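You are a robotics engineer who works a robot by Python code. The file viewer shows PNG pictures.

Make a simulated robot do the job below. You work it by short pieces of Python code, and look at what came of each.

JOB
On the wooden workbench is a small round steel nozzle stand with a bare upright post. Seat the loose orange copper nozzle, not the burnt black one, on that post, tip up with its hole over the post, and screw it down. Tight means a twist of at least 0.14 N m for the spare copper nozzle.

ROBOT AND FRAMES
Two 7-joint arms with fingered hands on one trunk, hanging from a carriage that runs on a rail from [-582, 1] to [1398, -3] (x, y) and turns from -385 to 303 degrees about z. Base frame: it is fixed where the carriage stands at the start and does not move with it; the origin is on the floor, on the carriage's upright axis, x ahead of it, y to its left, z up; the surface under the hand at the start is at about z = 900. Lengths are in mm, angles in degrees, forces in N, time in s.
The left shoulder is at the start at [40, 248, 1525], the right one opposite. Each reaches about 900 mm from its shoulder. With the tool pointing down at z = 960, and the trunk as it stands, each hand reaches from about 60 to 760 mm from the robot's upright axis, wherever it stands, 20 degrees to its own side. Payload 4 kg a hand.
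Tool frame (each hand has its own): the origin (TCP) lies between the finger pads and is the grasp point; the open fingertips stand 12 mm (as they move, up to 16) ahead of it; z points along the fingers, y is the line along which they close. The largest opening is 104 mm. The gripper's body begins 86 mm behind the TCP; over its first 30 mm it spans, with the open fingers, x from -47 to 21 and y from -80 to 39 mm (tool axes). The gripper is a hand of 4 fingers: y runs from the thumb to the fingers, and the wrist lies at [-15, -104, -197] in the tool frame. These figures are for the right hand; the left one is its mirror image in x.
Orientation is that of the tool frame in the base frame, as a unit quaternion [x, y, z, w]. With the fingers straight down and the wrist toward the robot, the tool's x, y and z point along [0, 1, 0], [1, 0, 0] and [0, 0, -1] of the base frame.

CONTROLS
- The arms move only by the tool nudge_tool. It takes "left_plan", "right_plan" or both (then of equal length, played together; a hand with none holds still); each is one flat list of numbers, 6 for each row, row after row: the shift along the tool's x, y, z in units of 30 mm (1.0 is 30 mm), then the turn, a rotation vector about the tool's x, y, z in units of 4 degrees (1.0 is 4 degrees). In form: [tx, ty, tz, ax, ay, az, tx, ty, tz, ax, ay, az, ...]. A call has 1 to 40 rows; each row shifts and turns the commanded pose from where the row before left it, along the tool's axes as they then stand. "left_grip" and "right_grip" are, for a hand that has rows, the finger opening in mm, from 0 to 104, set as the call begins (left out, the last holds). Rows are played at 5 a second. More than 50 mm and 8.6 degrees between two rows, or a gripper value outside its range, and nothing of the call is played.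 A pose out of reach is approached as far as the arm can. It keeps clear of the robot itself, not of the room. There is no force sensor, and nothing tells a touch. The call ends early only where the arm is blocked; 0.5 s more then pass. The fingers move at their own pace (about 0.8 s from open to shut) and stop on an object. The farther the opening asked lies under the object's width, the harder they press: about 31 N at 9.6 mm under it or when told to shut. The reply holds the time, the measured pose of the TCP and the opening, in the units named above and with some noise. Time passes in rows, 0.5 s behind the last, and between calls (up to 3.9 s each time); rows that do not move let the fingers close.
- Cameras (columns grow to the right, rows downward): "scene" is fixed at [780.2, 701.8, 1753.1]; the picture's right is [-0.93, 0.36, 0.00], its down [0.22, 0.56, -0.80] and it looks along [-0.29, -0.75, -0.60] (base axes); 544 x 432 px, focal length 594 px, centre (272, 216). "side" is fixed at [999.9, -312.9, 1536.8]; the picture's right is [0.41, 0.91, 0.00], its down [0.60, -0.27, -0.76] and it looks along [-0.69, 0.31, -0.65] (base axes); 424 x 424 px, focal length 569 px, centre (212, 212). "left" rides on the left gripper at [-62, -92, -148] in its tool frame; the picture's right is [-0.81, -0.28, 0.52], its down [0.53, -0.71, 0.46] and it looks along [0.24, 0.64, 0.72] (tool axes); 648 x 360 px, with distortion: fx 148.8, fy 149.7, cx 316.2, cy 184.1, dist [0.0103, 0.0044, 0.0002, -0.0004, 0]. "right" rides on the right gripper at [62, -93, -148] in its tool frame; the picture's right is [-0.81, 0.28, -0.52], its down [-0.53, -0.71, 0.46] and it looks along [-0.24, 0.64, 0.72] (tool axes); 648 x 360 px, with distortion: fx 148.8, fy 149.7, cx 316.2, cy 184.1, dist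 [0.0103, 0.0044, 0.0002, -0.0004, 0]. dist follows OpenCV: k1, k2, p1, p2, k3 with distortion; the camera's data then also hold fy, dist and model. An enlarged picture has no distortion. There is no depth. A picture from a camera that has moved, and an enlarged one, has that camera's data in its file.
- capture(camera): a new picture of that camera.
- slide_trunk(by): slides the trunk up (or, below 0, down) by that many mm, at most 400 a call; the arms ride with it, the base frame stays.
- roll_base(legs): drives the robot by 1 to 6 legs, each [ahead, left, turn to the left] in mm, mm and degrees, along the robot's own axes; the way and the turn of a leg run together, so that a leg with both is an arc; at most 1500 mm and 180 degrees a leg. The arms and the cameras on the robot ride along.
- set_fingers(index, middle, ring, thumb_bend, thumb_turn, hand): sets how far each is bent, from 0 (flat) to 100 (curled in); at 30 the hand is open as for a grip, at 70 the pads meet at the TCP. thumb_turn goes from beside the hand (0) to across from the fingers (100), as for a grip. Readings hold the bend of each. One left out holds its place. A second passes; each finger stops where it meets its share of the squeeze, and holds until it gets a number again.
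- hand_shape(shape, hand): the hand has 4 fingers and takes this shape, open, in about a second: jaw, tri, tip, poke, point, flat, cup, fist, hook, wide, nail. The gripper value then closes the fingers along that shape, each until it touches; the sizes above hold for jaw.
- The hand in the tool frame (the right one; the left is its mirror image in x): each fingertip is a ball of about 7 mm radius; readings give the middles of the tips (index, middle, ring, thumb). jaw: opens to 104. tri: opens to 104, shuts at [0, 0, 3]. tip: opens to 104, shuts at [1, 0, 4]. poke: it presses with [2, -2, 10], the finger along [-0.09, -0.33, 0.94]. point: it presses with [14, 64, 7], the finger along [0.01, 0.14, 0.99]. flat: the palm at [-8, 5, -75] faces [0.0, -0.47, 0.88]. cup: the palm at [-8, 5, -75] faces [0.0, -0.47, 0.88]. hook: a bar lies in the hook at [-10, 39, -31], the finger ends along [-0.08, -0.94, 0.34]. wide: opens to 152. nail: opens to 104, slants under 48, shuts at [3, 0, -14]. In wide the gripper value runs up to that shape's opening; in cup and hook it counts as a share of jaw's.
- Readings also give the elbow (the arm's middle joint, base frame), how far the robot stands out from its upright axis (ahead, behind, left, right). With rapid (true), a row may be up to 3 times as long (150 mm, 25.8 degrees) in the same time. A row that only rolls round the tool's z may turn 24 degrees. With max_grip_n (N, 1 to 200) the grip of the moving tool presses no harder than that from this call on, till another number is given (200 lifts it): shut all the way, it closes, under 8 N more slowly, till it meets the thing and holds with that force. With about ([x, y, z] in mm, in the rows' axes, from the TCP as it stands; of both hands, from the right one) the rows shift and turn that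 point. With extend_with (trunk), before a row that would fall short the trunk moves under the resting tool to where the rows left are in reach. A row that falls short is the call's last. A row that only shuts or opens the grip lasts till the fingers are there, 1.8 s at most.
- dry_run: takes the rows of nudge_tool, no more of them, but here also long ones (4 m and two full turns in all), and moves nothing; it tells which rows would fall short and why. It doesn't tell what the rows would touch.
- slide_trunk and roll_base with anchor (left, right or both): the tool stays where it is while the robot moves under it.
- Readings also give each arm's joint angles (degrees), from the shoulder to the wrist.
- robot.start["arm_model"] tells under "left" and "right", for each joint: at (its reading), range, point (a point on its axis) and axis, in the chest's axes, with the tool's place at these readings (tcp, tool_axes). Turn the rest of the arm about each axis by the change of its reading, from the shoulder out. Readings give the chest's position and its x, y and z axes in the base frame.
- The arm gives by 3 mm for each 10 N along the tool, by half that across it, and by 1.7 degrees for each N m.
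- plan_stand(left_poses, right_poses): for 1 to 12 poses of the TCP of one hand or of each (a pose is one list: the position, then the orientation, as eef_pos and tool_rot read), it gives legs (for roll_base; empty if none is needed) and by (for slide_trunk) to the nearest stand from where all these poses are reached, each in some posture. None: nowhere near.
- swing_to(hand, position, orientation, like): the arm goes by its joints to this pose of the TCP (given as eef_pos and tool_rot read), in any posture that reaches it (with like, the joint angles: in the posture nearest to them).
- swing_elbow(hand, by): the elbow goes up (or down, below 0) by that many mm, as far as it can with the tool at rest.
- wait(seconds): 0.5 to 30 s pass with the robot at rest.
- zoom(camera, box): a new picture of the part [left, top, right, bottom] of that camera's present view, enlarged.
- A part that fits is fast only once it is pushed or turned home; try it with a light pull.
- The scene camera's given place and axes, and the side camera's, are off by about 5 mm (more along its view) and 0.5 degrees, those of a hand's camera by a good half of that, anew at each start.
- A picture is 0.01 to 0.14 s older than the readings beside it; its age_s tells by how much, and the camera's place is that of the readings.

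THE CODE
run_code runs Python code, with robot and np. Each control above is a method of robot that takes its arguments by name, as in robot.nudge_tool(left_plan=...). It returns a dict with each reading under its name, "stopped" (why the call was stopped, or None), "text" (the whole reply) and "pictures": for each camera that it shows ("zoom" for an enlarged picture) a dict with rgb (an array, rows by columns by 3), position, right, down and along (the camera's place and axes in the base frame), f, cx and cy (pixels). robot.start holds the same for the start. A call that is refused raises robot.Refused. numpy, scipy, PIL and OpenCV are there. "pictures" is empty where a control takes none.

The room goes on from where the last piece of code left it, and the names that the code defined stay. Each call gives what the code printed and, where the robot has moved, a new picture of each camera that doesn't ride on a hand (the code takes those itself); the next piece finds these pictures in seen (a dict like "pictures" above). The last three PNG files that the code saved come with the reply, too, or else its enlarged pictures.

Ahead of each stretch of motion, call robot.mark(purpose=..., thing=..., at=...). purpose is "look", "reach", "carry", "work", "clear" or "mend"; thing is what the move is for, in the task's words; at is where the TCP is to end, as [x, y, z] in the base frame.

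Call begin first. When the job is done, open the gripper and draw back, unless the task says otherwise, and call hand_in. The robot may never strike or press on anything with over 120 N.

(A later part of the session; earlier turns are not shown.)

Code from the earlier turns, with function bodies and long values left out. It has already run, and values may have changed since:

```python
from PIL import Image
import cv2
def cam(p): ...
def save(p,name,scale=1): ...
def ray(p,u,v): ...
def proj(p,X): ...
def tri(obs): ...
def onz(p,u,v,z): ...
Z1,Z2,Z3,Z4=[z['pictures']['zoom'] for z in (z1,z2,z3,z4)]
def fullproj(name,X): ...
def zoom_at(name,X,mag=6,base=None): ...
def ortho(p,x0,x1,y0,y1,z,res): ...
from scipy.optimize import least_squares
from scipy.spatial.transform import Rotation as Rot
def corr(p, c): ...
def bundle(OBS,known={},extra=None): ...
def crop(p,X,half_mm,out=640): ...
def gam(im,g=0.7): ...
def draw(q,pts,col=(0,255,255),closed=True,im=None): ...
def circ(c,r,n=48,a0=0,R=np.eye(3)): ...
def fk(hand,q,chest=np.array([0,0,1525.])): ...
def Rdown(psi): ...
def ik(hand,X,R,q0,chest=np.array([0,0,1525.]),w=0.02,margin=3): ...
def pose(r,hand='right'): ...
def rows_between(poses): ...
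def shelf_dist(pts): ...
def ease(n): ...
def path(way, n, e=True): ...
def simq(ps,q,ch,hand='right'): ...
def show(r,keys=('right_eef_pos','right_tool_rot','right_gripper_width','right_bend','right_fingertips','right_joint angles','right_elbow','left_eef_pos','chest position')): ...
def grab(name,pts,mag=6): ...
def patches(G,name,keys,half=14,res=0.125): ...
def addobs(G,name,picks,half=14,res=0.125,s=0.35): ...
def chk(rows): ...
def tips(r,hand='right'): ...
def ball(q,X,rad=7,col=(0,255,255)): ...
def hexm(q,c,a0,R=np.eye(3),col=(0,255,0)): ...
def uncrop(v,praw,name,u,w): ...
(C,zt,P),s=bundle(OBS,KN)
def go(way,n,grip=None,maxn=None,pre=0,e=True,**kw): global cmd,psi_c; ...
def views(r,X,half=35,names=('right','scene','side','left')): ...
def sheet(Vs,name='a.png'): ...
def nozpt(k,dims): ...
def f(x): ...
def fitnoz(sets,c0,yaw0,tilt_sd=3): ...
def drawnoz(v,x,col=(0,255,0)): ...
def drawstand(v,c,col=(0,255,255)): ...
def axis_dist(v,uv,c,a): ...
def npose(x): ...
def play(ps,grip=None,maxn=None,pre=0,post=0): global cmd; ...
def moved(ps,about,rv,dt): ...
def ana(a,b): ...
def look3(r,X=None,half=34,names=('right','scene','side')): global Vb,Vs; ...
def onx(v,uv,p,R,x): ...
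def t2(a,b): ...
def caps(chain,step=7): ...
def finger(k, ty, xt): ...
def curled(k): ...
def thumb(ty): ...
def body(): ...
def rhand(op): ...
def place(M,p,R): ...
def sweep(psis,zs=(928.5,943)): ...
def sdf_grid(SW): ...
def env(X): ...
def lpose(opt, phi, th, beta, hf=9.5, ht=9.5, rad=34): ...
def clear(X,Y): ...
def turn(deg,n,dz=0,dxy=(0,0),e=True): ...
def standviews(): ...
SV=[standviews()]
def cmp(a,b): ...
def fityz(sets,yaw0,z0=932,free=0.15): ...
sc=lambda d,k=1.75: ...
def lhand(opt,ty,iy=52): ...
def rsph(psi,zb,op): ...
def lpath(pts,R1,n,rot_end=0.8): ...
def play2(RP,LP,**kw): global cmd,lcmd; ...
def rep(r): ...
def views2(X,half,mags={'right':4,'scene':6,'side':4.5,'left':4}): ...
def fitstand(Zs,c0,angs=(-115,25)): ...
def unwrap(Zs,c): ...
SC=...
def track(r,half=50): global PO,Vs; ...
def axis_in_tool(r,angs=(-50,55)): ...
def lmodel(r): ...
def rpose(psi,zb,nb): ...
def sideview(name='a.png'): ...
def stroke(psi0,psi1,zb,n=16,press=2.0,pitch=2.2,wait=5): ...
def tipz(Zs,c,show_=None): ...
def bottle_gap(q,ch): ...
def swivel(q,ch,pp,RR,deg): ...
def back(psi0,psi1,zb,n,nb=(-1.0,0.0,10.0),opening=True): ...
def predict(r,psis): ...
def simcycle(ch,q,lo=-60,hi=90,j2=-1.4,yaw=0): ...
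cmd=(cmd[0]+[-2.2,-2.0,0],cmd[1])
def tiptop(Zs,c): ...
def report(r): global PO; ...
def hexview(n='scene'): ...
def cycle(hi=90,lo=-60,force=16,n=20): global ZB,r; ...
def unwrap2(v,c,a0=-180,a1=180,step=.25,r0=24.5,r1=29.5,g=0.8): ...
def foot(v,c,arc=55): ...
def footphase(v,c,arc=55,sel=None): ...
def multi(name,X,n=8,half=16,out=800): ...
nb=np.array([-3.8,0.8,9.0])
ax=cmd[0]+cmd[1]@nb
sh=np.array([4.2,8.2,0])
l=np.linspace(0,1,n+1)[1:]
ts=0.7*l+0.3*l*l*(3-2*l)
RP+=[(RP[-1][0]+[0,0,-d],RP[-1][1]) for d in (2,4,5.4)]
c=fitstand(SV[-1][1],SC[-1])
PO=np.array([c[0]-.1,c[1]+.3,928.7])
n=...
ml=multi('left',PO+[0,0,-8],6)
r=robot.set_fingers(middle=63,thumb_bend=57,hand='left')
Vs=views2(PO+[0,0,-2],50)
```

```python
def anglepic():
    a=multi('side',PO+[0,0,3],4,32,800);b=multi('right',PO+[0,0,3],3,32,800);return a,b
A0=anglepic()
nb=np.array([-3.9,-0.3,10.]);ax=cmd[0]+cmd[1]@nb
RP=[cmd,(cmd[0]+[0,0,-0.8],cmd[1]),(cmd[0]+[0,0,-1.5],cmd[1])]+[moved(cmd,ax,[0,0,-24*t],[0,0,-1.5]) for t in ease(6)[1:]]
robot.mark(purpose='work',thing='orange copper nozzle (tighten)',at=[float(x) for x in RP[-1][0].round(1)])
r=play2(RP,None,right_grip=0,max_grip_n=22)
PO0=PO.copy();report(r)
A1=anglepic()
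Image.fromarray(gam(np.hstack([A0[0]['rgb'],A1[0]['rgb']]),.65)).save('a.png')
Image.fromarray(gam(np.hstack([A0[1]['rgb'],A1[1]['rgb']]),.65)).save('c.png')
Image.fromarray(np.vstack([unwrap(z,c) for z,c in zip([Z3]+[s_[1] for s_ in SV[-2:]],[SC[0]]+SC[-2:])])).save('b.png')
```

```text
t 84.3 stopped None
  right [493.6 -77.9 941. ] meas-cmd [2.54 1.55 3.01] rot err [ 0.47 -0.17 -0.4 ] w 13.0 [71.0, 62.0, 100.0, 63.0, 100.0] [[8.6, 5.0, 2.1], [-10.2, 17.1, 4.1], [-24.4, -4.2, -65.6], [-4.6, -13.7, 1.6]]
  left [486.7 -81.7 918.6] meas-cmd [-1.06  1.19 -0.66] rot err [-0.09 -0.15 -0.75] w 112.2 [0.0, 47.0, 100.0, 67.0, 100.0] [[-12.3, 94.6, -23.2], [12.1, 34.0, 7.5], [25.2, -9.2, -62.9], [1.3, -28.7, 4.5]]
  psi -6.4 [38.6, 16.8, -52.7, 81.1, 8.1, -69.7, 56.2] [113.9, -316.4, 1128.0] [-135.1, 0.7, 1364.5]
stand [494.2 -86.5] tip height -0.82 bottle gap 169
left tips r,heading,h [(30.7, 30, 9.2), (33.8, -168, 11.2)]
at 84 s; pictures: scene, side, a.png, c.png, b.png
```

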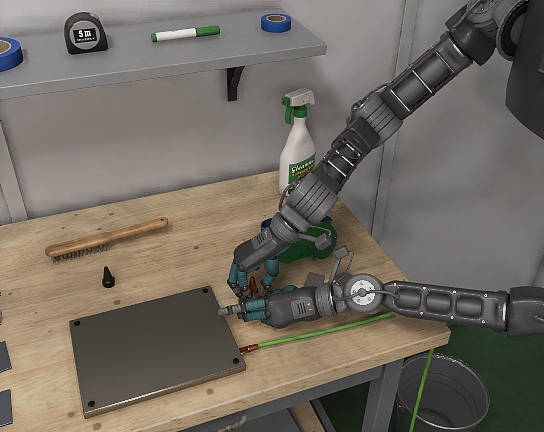

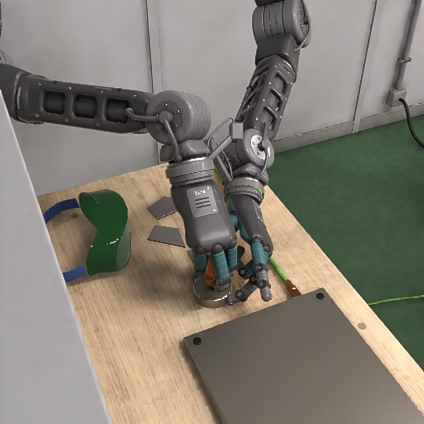

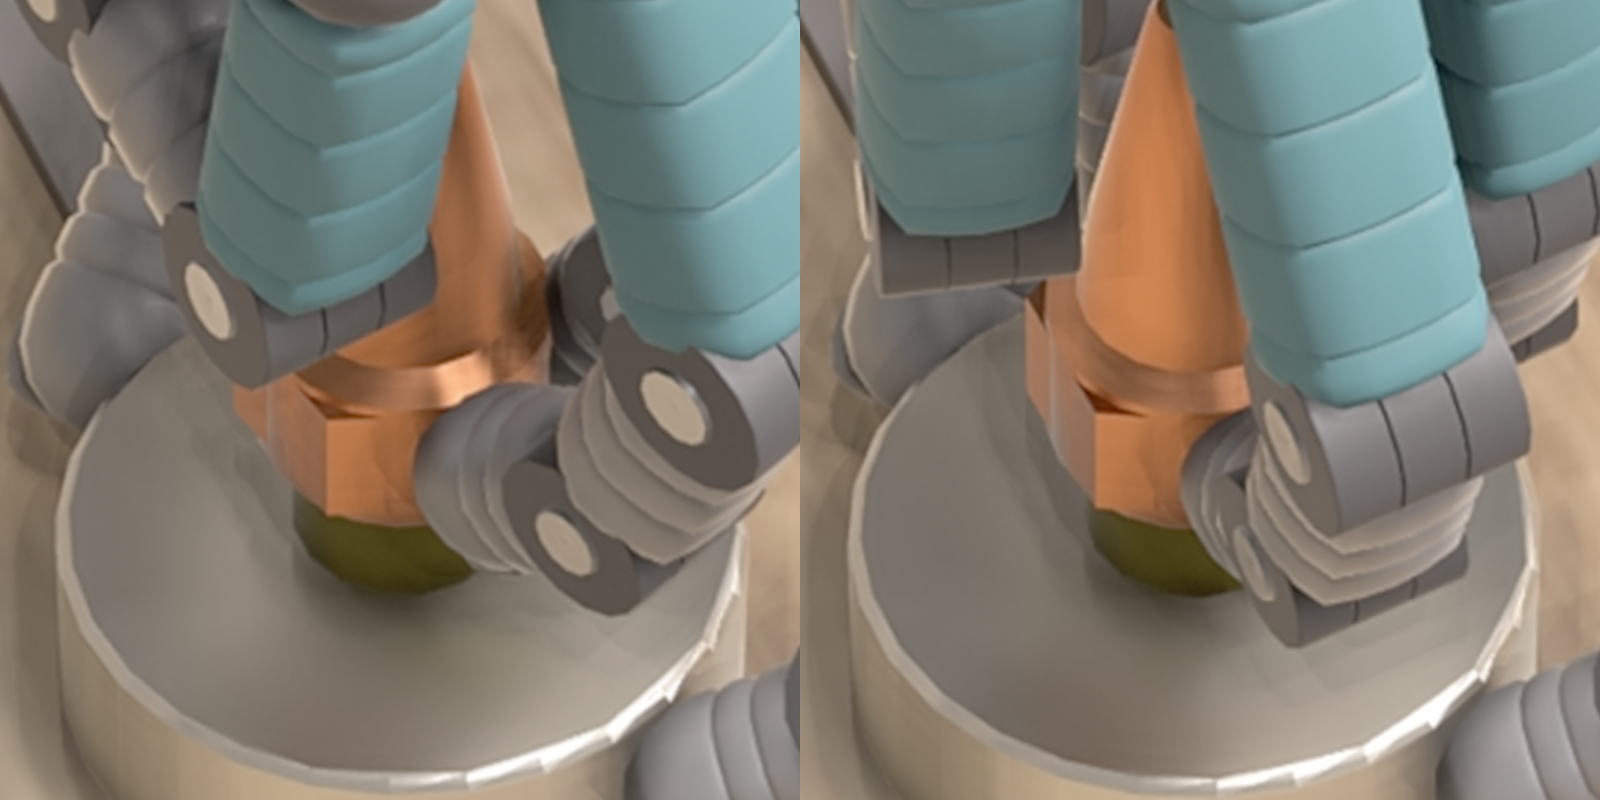

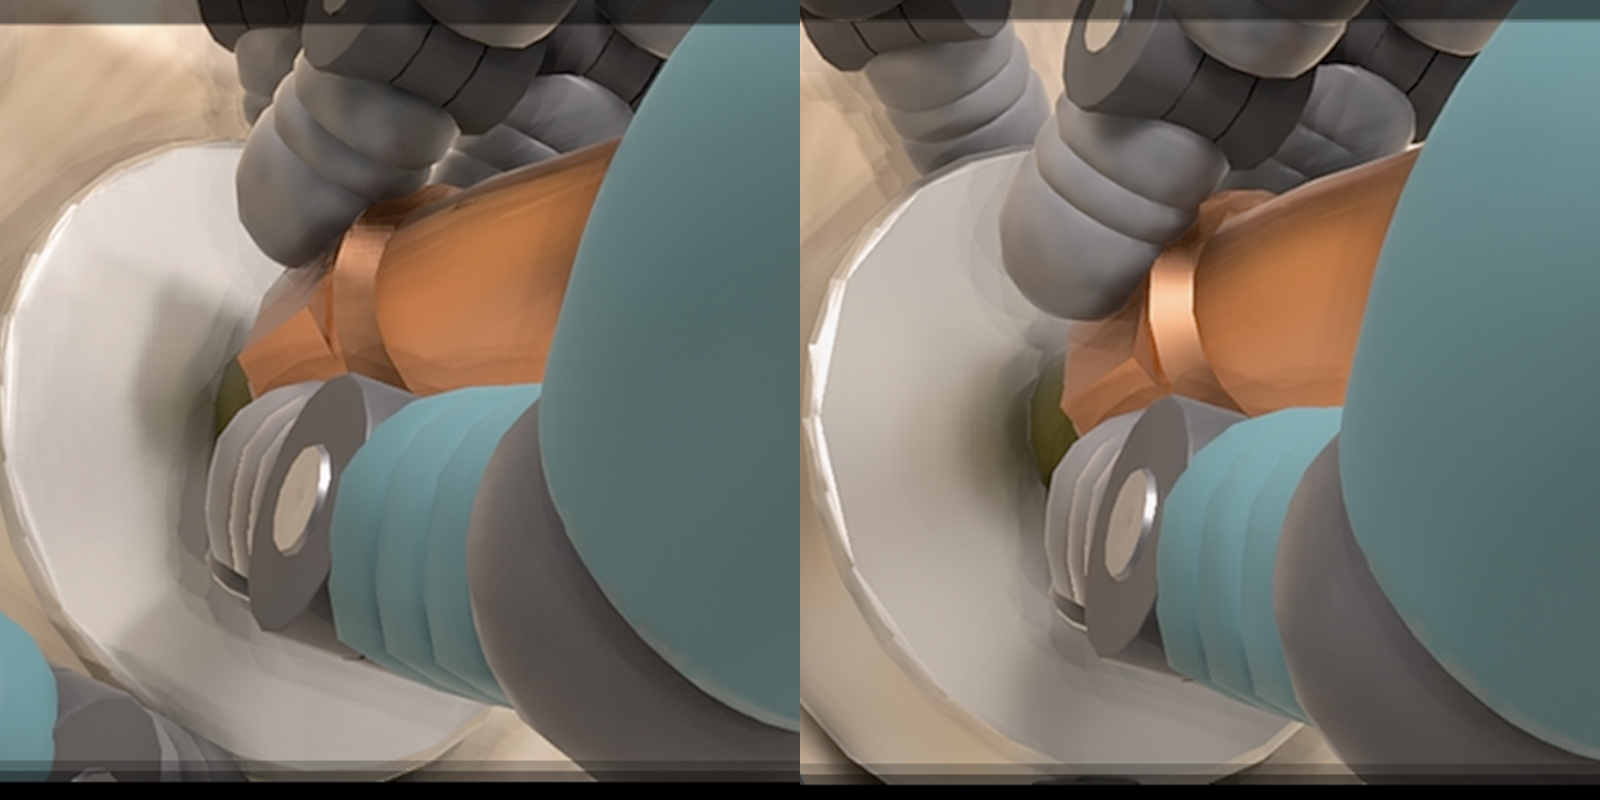

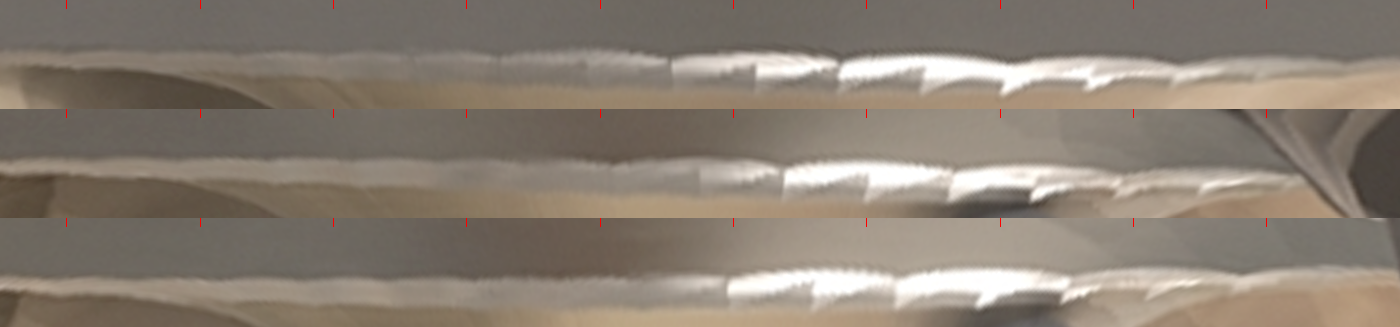

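```python
def shots(name):
    boxes={'right':[[0,0,324,180],[0,180,324,360],[250,0,574,180]],'left':[[324,180,648,360],[324,0,648,180],[200,180,524,360]]}[name]
    out=[]
    for b in boxes:
        zs=[robot.zoom(camera=name,box=b)['pictures']['zoom'] for _ in range(2)]
        z=dict(zs[0]);z['rgb']=np.mean([x['rgb'] for x in zs],0).astype(np.uint8);out.append(z)
    return out
L0={n:shots(n) for n in ('right','left')}
Image.fromarray(np.vstack([np.hstack([np.pad(z['rgb'][:360,:648],((0,360-min(360,z['rgb'].shape[0])),(0,648-min(648,z['rgb'].shape[1])),(0,0))) for z in L0[n]]) for n in L0])).save('a.png')
r_loaded=r
```

```text
at 84 s; pictures: a.png
```

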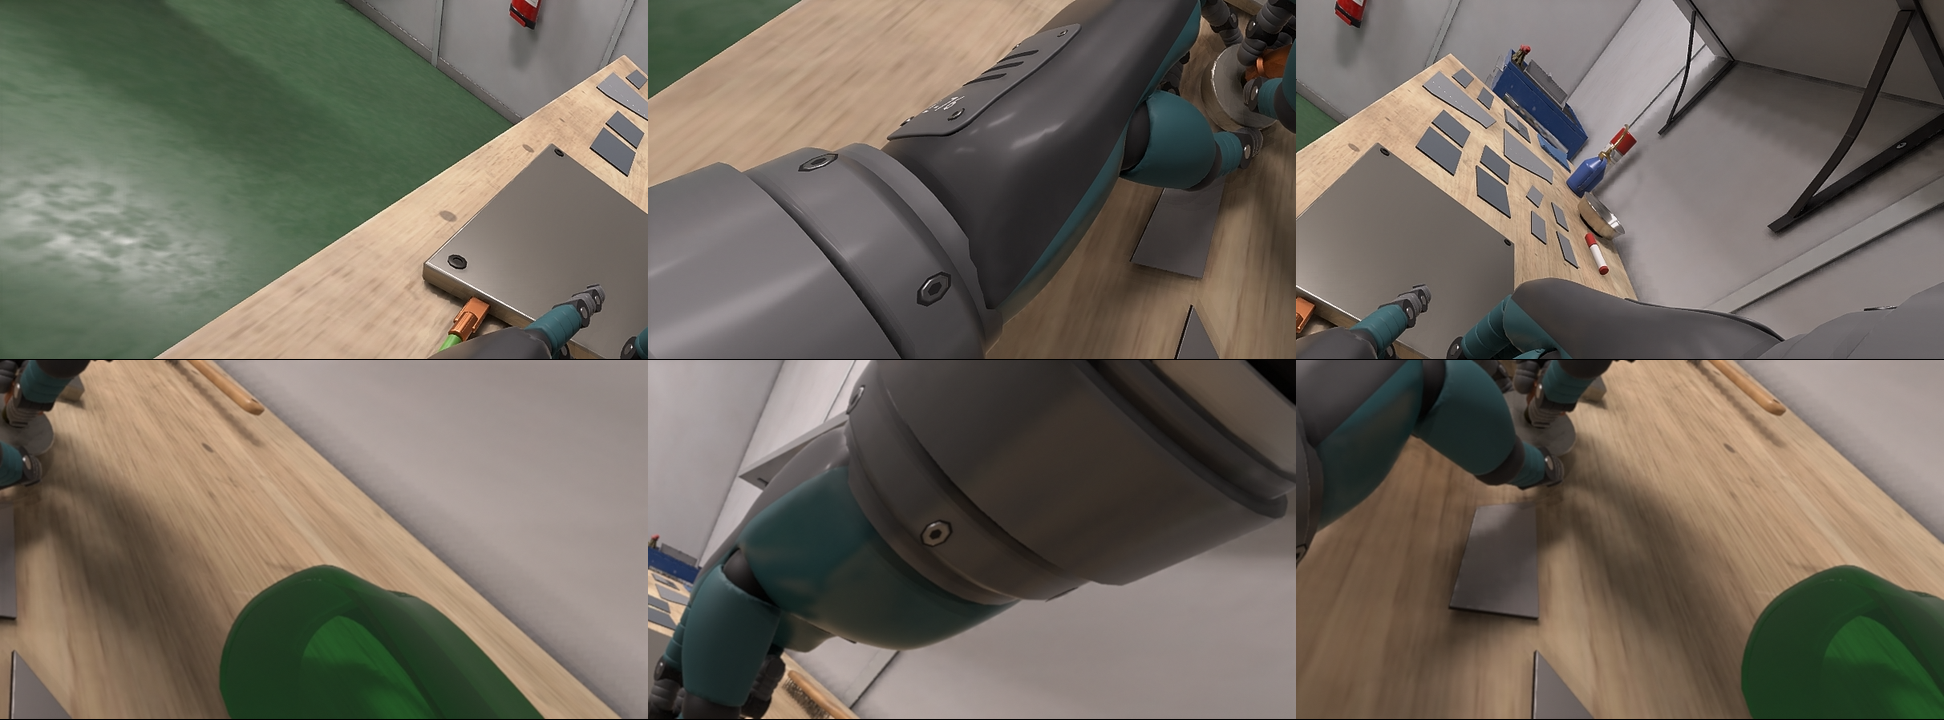

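```python
BOX={'right':[[0,0,324,180],[0,180,324,360],[250,0,574,180]],'left':[[324,180,648,360],[0,0,324,180],[150,0,474,180],[200,180,524,360]]}
def shots(name):
    out=[]
    for b in BOX[name]:
        zs=[robot.zoom(camera=name,box=b)['pictures']['zoom'] for _ in range(2)]
        z=dict(zs[0]);z['rgb']=np.mean([x['rgb'] for x in zs],0).astype(np.uint8);out.append(z)
    return out
L0['left']=shots('left')
robot.mark(purpose='clear',thing='orange copper nozzle',at=[float(x) for x in cmd[0].round(1)])
r=play2([cmd,cmd],None,right_grip=40)
L1={n:shots(n) for n in ('right','left')}
report(r)
def spring(A,B,name):
    Xs=[];obs=[];vis=[]
    for a,b in zip(A,B):
        a=corr(a,C[name]);ga=cv2.cvtColor(a['rgb'],cv2.COLOR_RGB2GRAY);gb=cv2.cvtColor(b['rgb'],cv2.COLOR_RGB2GRAY)
        p0_=cv2.goodFeaturesToTrack(ga,150,.01,10);p1,st,er=cv2.calcOpticalFlowPyrLK(ga,gb,p0_,None,winSize=(17,17),maxLevel=3)
        pb,_,_=cv2.calcOpticalFlowPyrLK(gb,ga,p1,None,winSize=(17,17),maxLevel=3)
        for u0,u1,ub,s_ in zip(p0_[:,0]+.5,p1[:,0]+.5,pb[:,0]+.5,st[:,0]):
            if not s_ or np.linalg.norm(ub-u0)>.15: continue
            o,d=ray(a,*u0);t=(900-o[2])/d[2] if d[2]<0 else 1e9;X=o+d*t
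            if not(d[2]<0 and 180<X[0]<2000 and -520<X[1]<120):
                t=min(t*5 if d[2]<0 else 2500,2500,(-530-o[1])/d[1] if d[1]<0 else 2500);X=o+d*t
            elif np.hypot(X[0]-PO[0],X[1]-PO[1])<70: continue
            if np.linalg.norm(u1-u0)<.08: continue
            Xs.append(X);obs.append((a,u1,u0))
    tcp=pose(r_loaded,name)[0];Xs=np.array(Xs)
    def f(x):
        Q=Rot.from_rotvec(np.radians(x[:3]));Y=Q.inv().apply(Xs-tcp-x[3:])+tcp
        return np.concatenate([proj(a,y)[0]-u1 for y,(a,u1,u0) in zip(Y,obs)])
    s=least_squares(f,np.zeros(6),loss='cauchy',f_scale=.15);e=np.linalg.norm(s.fun.reshape(-1,2),axis=1)
    print(name,'turn deg',np.round(s.x[:3],3).tolist(),'shift mm',s.x[3:],'points',len(e),'inliers',(e<.3).sum())
for n in ('right','left'): spring(L0[n],L1[n],n)
A2=anglepic();Image.fromarray(gam(np.hstack([A1[0]['rgb'],A2[0]['rgb']]),.65)).save('a.png')
Image.fromarray(np.vstack([unwrap(z,c) for z,c in zip([Z3]+[s_[1] for s_ in SV[-3:]],[SC[0]]+SC[-3:])])).save('b.png')
```

```text
t 86.0 stopped None
  right [491.2 -78.5 938.5] meas-cmd [0.14 0.95 0.51] rot err [ 0.4   0.08 -0.32] w 39.4 [55.0, 55.0, 95.0, 55.0, 100.0] [[8.8, 26.2, 4.4], [-9.1, 27.5, 4.4], [-25.1, -7.2, -55.8], [-0.3, -27.8, 2.8]]
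  left [487.9 -80.5 918.3] meas-cmd [ 0.14  2.39 -0.96] rot err [ 0.01 -0.22 -0.42] w 110.4 [0.0, 48.0, 100.0, 64.0, 100.0] [[-12.3, 94.6, -23.2], [13.4, 32.8, 6.8], [25.2, -9.2, -62.9], [0.4, -27.1, 5.0]]
  psi -6.3 [38.6, 16.7, -52.8, 80.8, 8.1, -69.7, 56.3] [113.9, -316.4, 1128.0] [-135.4, 0.9, 1364.5]
stand [497.1 -89.2] tip height -5.31 bottle gap 169
left tips r,heading,h [(31.0, 41, 8.1), (33.1, -174, 11.5)]
right turn deg [-0.011, 0.193, 0.148] shift mm [-1.26  1.03 -1.86] points 272 inliers 120
left turn deg [0.054, -0.01, 0.238] shift mm [-0.03  1.23 -0.57] points 283 inliers 110
at 86 s; pictures: scene, side, a.png, b.png
```

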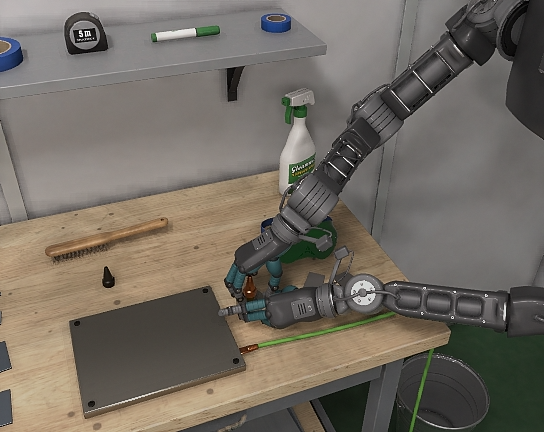

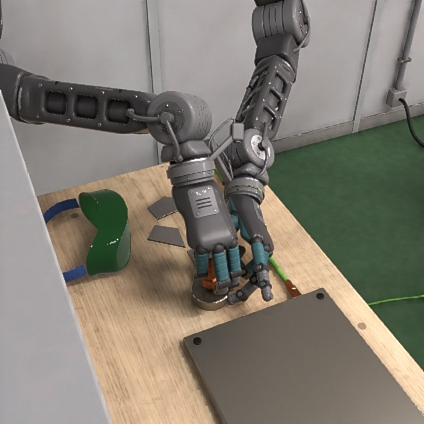

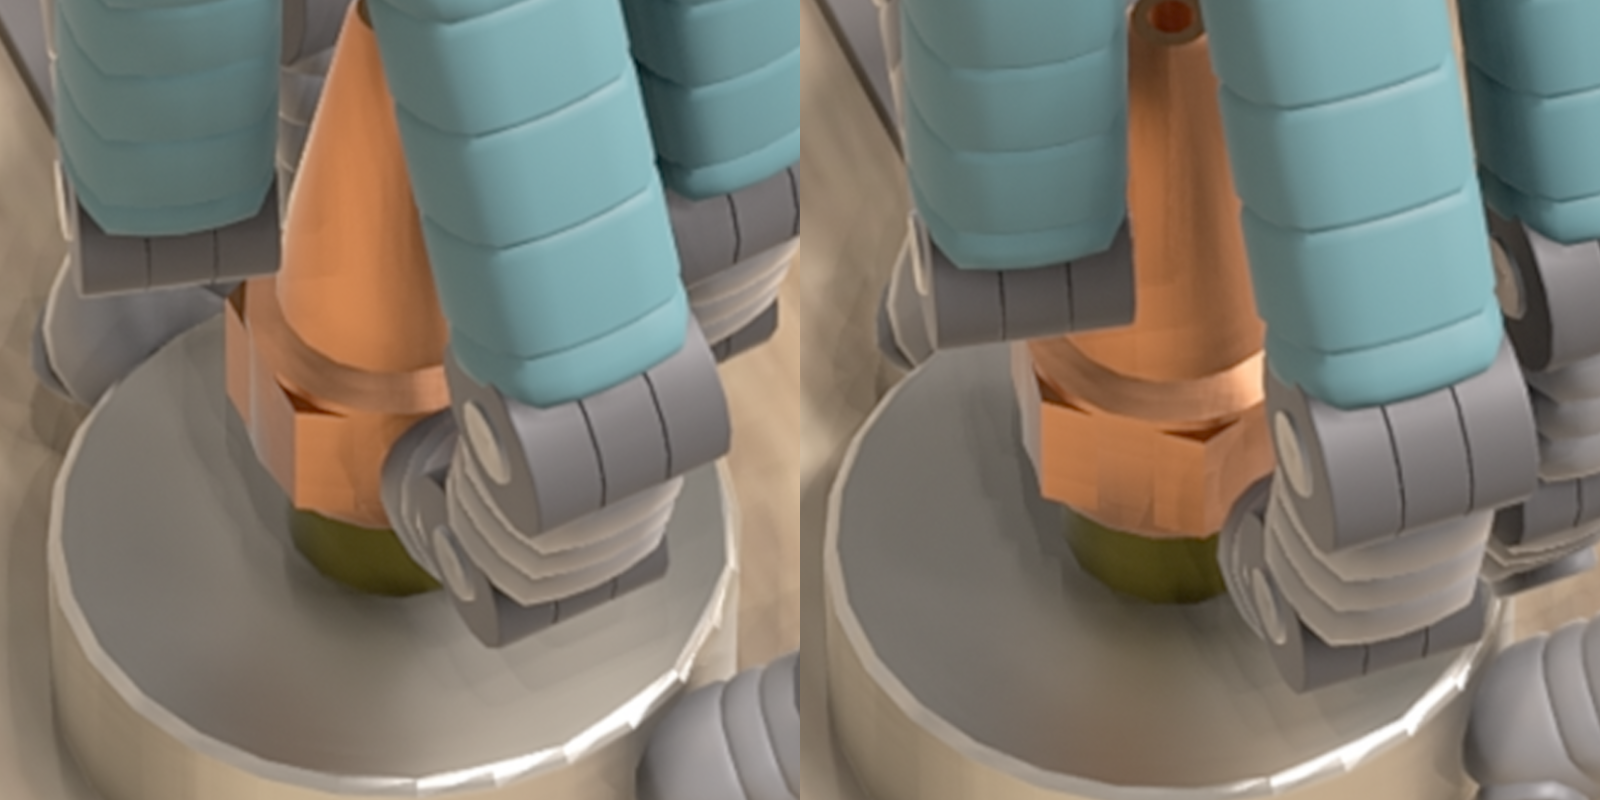

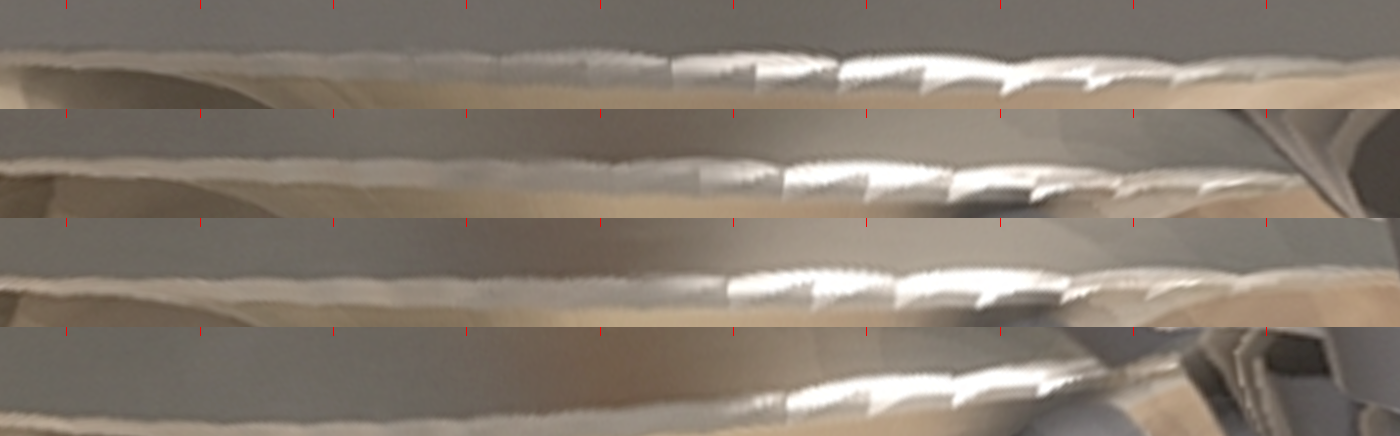

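```python
c=fitstand(SV[-1][1],np.array([497,-92.]));c=fitstand(SV[-1][1],c);SC[-1]=c;PO=np.array([c[0]-.1,c[1]+.3,928.7]);print(SC[-3:])
SC[-2]=fitstand(SV[-2][1],SC[-2]);print(SC[-2])
TL=tips(r,'left')-[PO[0],PO[1],900];print([(float(round(np.hypot(*TL[i,:2]),1)),round(np.degrees(np.arctan2(TL[i,1],TL[i,0]))),float(round(TL[i,2],1))) for i in (1,3)])
pm,Rm=pose(r);print('nozzle in right tool',Rm.T@(PO+[0,0,2]-pm))
Vs=views2(PO+[0,5,-6],58);sheet(Vs,'c.png')
Image.fromarray(np.vstack([unwrap(z,c) for z,c in zip([Z3]+[s_[1] for s_ in SV[-3:]],[SC[0]]+SC[-3:])])).save('b.png')
a=multi('side',tips(r,'left')[1]+[0,0,5],3,30,800);Image.fromarray(gam(a['rgb'],.6)).save('a.png')
```

```text
[array([491.45, -83.8 ]), array([494.2, -86.5]), array([497.15, -92.  ])]
[494.05 -87.1 ]
[(32.9, 45, 8.1), (33.0, -179, 11.5)]
nozzle in right tool [-12.6    6.96   7.87]
at 86 s; pictures: c.png, b.png, a.png
```

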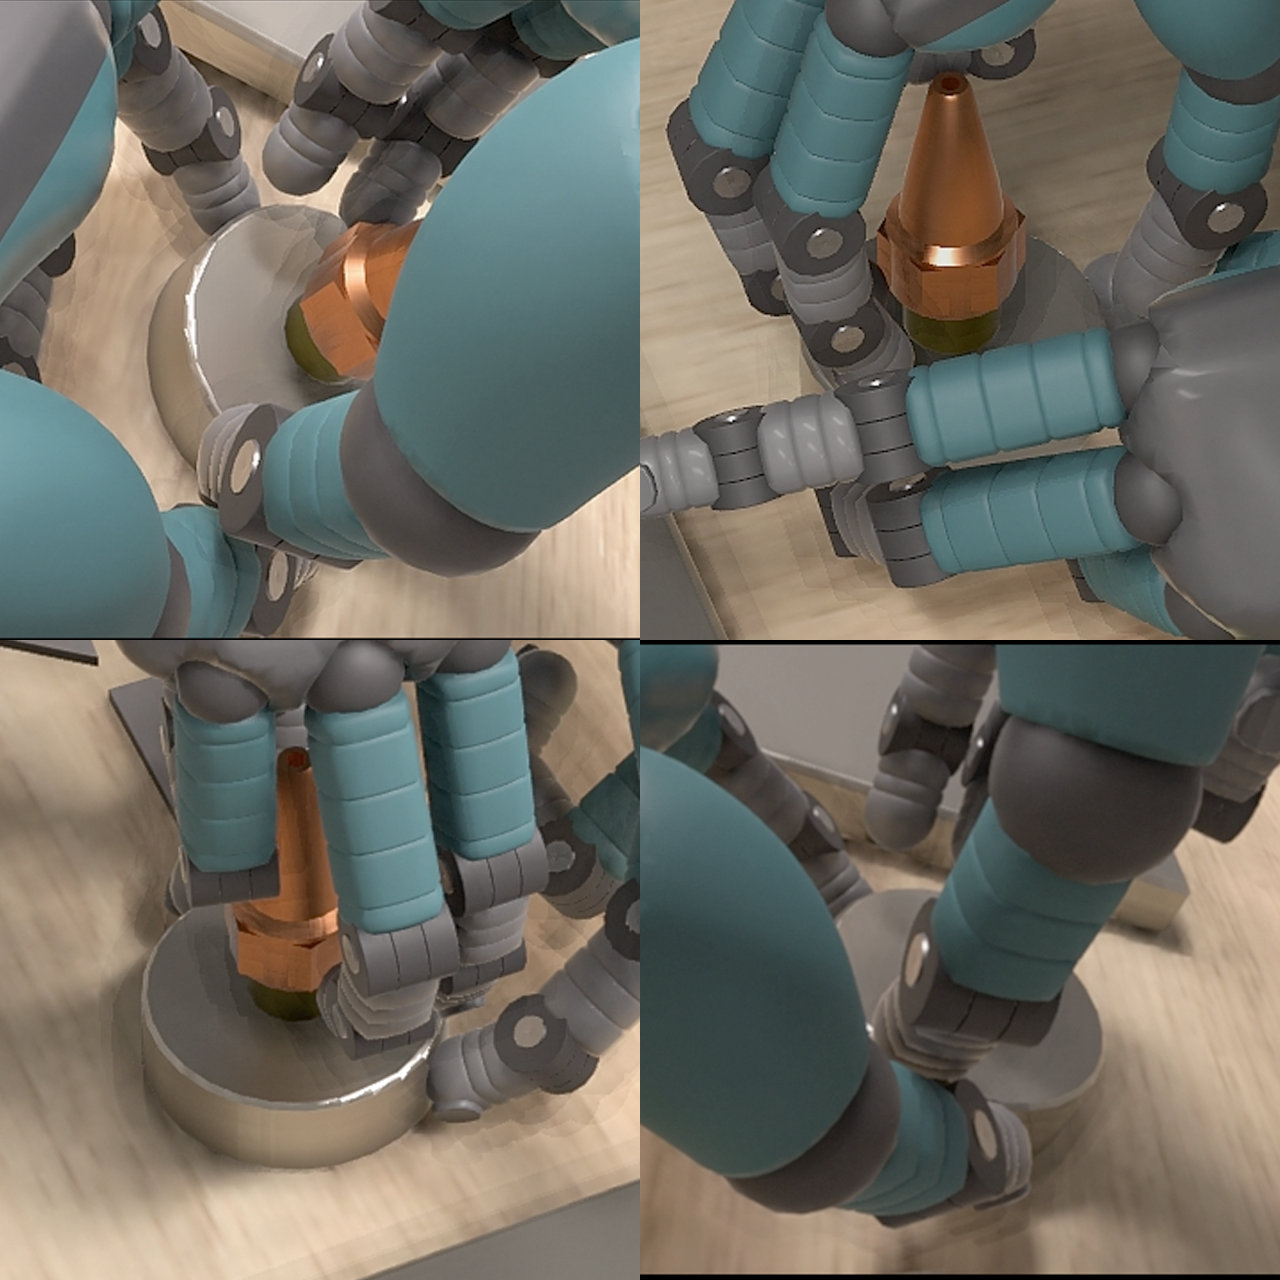

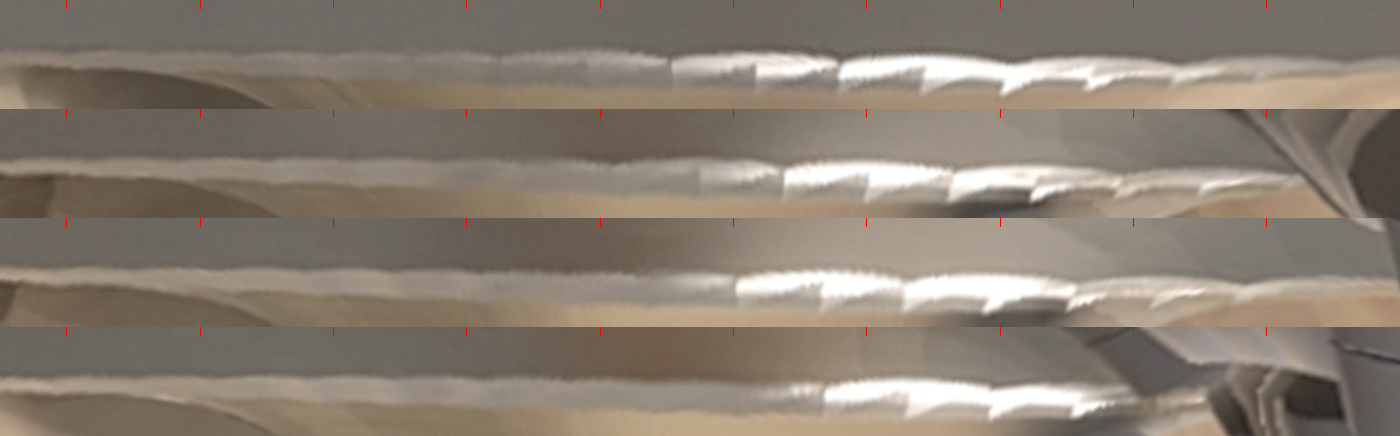

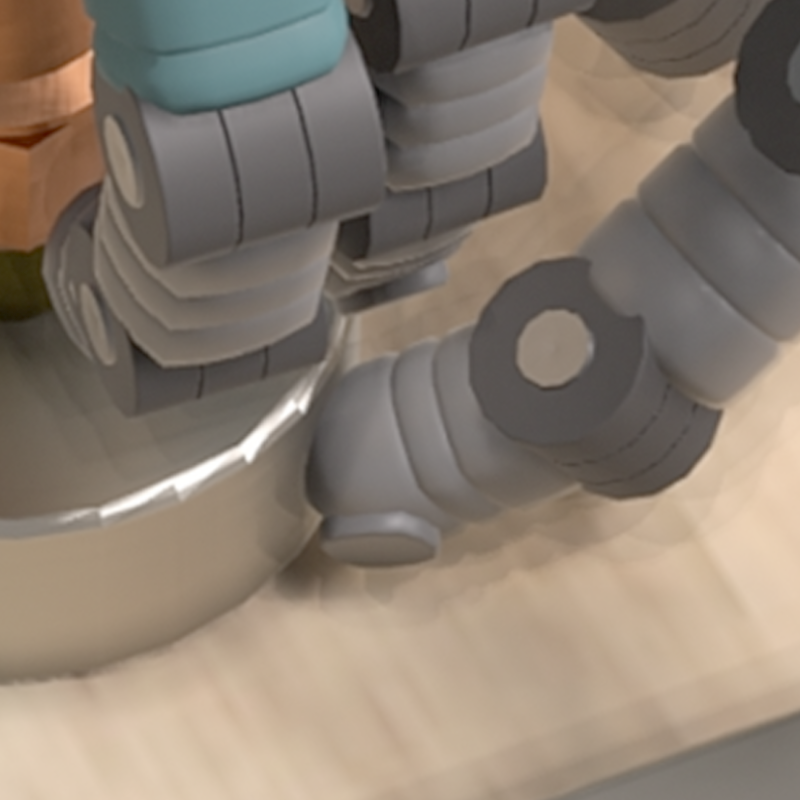

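```python
pmL,RmL=pose(r,'left');pmL=pmL+[0,-0.5,0.8]
mid=pmL+RmL@np.array([6,0,5.]);h=np.array([np.cos(np.radians(113)),np.sin(np.radians(113)),0]);print('mid',mid)
F=finger('i',100,11)+finger('m',32,-12)+curled('r');ML=np.array(F+thumb(-31)+body());ML[:,0]*=-1
psis=list(range(45,-76,-15));print(psis)
for depth in (6,9,12):
    c=mid+h*depth;X=place(ML,pmL-[c[0],c[1],0],RmL)
    rr=np.hypot(X[:,0],X[:,1]);gap=np.hypot(np.clip(rr-28,0,None),np.clip(X[:,2]-917.7,0,None))-X[:,3]
    ring=(ML[:,0]>22)&(ML[:,2]>-60)
    print(depth,c[:2],'ring gap',gap[ring].min().round(1),'beta',round(90+np.degrees(np.arcsin(depth/33))))
    for op in (0,11): print('   ',op,[int(round(clear(X,rsph(a,930.5,op)))) for a in psis])
X,e=tri([(corr(Vs['side'][0],C['side']),*proj(corr(Vs['side'][0],C['side']),onz(Vs['side'][1],530,1032-640,920))[0]),(corr(Vs['right'][0],C['right']),*proj(corr(Vs['right'][0],C['right']),onz(Vs['right'][1],224,120,920))[0])])
print('dip cap in tool',RmL.T@(X-pmL),e)
```

```text
mid [489.24 -81.64 911.43]
[45, 30, 15, 0, -15, -30, -45, -60, -75]
6 [486.9  -76.11] ring gap 2.8 beta 100
    0 [0, 5, 11, 11, 12, 14, 13, 8, 5]
    11 [-3, 3, 3, 1, 3, 7, 11, 5, 1]
9 [485.73 -73.35] ring gap 0.1 beta 106
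    0 [-3, 3, 10, 10, 11, 14, 11, 6, 2]
    11 [-5, 1, 2, 0, 2, 7, 8, 2, -2]
12 [484.56 -70.59] ring gap -2.6 beta 111
    0 [-5, 0, 7, 9, 11, 13, 9, 3, 0]
    11 [-8, -2, 0, 0, 2, 7, 6, 0, -5]
dip cap in tool [ 6.89 44.97 -5.64] [array([-0.2, -0.4, -0. ]), array([0.2, 0.4, 0. ])]
at 86 s; pictures: none, as the robot has not moved
```

```python
import inspect
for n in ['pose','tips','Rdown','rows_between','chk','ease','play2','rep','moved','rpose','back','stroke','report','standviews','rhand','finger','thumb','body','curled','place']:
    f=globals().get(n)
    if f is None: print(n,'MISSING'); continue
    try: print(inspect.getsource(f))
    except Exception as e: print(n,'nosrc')
Vs=views2(PO+[0,0,2],60);sheet(Vs,'a.png')
s1=robot.capture(camera='scene');print(s1['text'][:2500])
save(s1['pictures']['scene'],'b.png',2);save(robot.capture(camera='side')['pictures']['side'],'c.png',2)
```

```text
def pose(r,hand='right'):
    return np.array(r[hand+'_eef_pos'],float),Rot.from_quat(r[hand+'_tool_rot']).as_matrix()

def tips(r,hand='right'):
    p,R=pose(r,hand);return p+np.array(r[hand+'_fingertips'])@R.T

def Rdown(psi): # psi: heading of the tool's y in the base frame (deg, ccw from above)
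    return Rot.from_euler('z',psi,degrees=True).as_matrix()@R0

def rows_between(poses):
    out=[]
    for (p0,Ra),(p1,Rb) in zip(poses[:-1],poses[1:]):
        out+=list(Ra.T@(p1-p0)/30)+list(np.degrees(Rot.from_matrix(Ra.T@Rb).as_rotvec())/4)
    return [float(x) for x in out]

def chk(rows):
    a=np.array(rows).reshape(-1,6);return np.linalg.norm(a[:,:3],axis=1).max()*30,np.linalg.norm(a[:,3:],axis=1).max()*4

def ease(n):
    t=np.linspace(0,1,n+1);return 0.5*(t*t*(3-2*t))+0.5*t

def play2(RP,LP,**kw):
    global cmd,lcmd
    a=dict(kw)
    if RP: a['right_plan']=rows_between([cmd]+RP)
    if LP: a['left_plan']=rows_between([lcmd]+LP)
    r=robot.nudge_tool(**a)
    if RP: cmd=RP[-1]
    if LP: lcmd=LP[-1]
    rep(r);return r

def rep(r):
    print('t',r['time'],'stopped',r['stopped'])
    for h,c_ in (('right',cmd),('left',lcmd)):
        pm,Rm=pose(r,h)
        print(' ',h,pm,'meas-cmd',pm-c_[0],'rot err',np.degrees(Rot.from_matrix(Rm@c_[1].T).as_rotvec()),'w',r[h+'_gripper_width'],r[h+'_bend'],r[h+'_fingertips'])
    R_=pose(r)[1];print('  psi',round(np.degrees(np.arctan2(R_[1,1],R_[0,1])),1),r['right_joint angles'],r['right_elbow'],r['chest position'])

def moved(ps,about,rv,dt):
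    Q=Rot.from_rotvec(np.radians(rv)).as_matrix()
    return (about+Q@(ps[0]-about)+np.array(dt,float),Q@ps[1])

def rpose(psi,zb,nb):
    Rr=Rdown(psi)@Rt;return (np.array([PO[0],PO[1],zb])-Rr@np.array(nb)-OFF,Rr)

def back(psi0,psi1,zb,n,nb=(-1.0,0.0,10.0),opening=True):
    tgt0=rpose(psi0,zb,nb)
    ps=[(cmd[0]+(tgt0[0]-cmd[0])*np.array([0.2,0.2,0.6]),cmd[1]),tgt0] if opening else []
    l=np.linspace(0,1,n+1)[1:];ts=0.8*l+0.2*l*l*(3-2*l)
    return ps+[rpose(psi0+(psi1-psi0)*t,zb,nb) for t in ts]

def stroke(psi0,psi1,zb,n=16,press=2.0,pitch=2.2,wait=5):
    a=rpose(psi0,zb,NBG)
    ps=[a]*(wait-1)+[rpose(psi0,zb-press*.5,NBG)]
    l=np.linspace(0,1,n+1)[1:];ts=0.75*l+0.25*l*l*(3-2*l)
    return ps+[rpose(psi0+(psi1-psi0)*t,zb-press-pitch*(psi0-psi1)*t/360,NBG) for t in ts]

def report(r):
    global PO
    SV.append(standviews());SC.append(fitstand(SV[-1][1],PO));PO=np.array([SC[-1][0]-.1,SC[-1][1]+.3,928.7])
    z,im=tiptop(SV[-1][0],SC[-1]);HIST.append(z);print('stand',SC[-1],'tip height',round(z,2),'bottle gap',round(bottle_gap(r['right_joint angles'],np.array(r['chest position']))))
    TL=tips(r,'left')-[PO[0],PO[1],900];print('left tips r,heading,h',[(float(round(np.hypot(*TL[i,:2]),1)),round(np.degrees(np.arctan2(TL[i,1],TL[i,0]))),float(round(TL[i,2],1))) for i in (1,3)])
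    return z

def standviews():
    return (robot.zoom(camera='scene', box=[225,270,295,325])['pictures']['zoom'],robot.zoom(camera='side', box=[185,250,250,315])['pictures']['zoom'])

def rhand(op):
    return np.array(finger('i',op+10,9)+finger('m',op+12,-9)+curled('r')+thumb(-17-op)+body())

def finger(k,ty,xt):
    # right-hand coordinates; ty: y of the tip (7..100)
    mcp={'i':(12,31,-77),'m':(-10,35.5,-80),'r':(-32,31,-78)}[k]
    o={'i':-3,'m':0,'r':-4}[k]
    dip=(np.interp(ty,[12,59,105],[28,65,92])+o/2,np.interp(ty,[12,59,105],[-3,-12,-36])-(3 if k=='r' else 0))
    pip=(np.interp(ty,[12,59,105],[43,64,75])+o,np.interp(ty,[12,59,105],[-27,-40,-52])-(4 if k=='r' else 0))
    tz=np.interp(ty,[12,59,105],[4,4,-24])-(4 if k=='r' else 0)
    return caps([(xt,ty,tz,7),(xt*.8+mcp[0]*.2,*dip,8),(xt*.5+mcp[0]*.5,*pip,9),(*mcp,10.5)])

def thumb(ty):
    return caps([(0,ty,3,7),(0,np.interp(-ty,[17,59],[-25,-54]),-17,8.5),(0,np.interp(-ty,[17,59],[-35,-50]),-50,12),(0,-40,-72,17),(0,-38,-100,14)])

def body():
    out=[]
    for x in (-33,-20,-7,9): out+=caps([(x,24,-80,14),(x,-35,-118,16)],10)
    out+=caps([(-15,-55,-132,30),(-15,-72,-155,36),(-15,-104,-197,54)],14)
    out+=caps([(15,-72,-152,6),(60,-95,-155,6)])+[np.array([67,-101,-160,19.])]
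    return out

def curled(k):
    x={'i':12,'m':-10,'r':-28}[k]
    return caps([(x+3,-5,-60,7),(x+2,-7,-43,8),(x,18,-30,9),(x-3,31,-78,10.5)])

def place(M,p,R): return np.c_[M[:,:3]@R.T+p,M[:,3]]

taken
at 86 s; pictures: a.png, b.png, c.png
```

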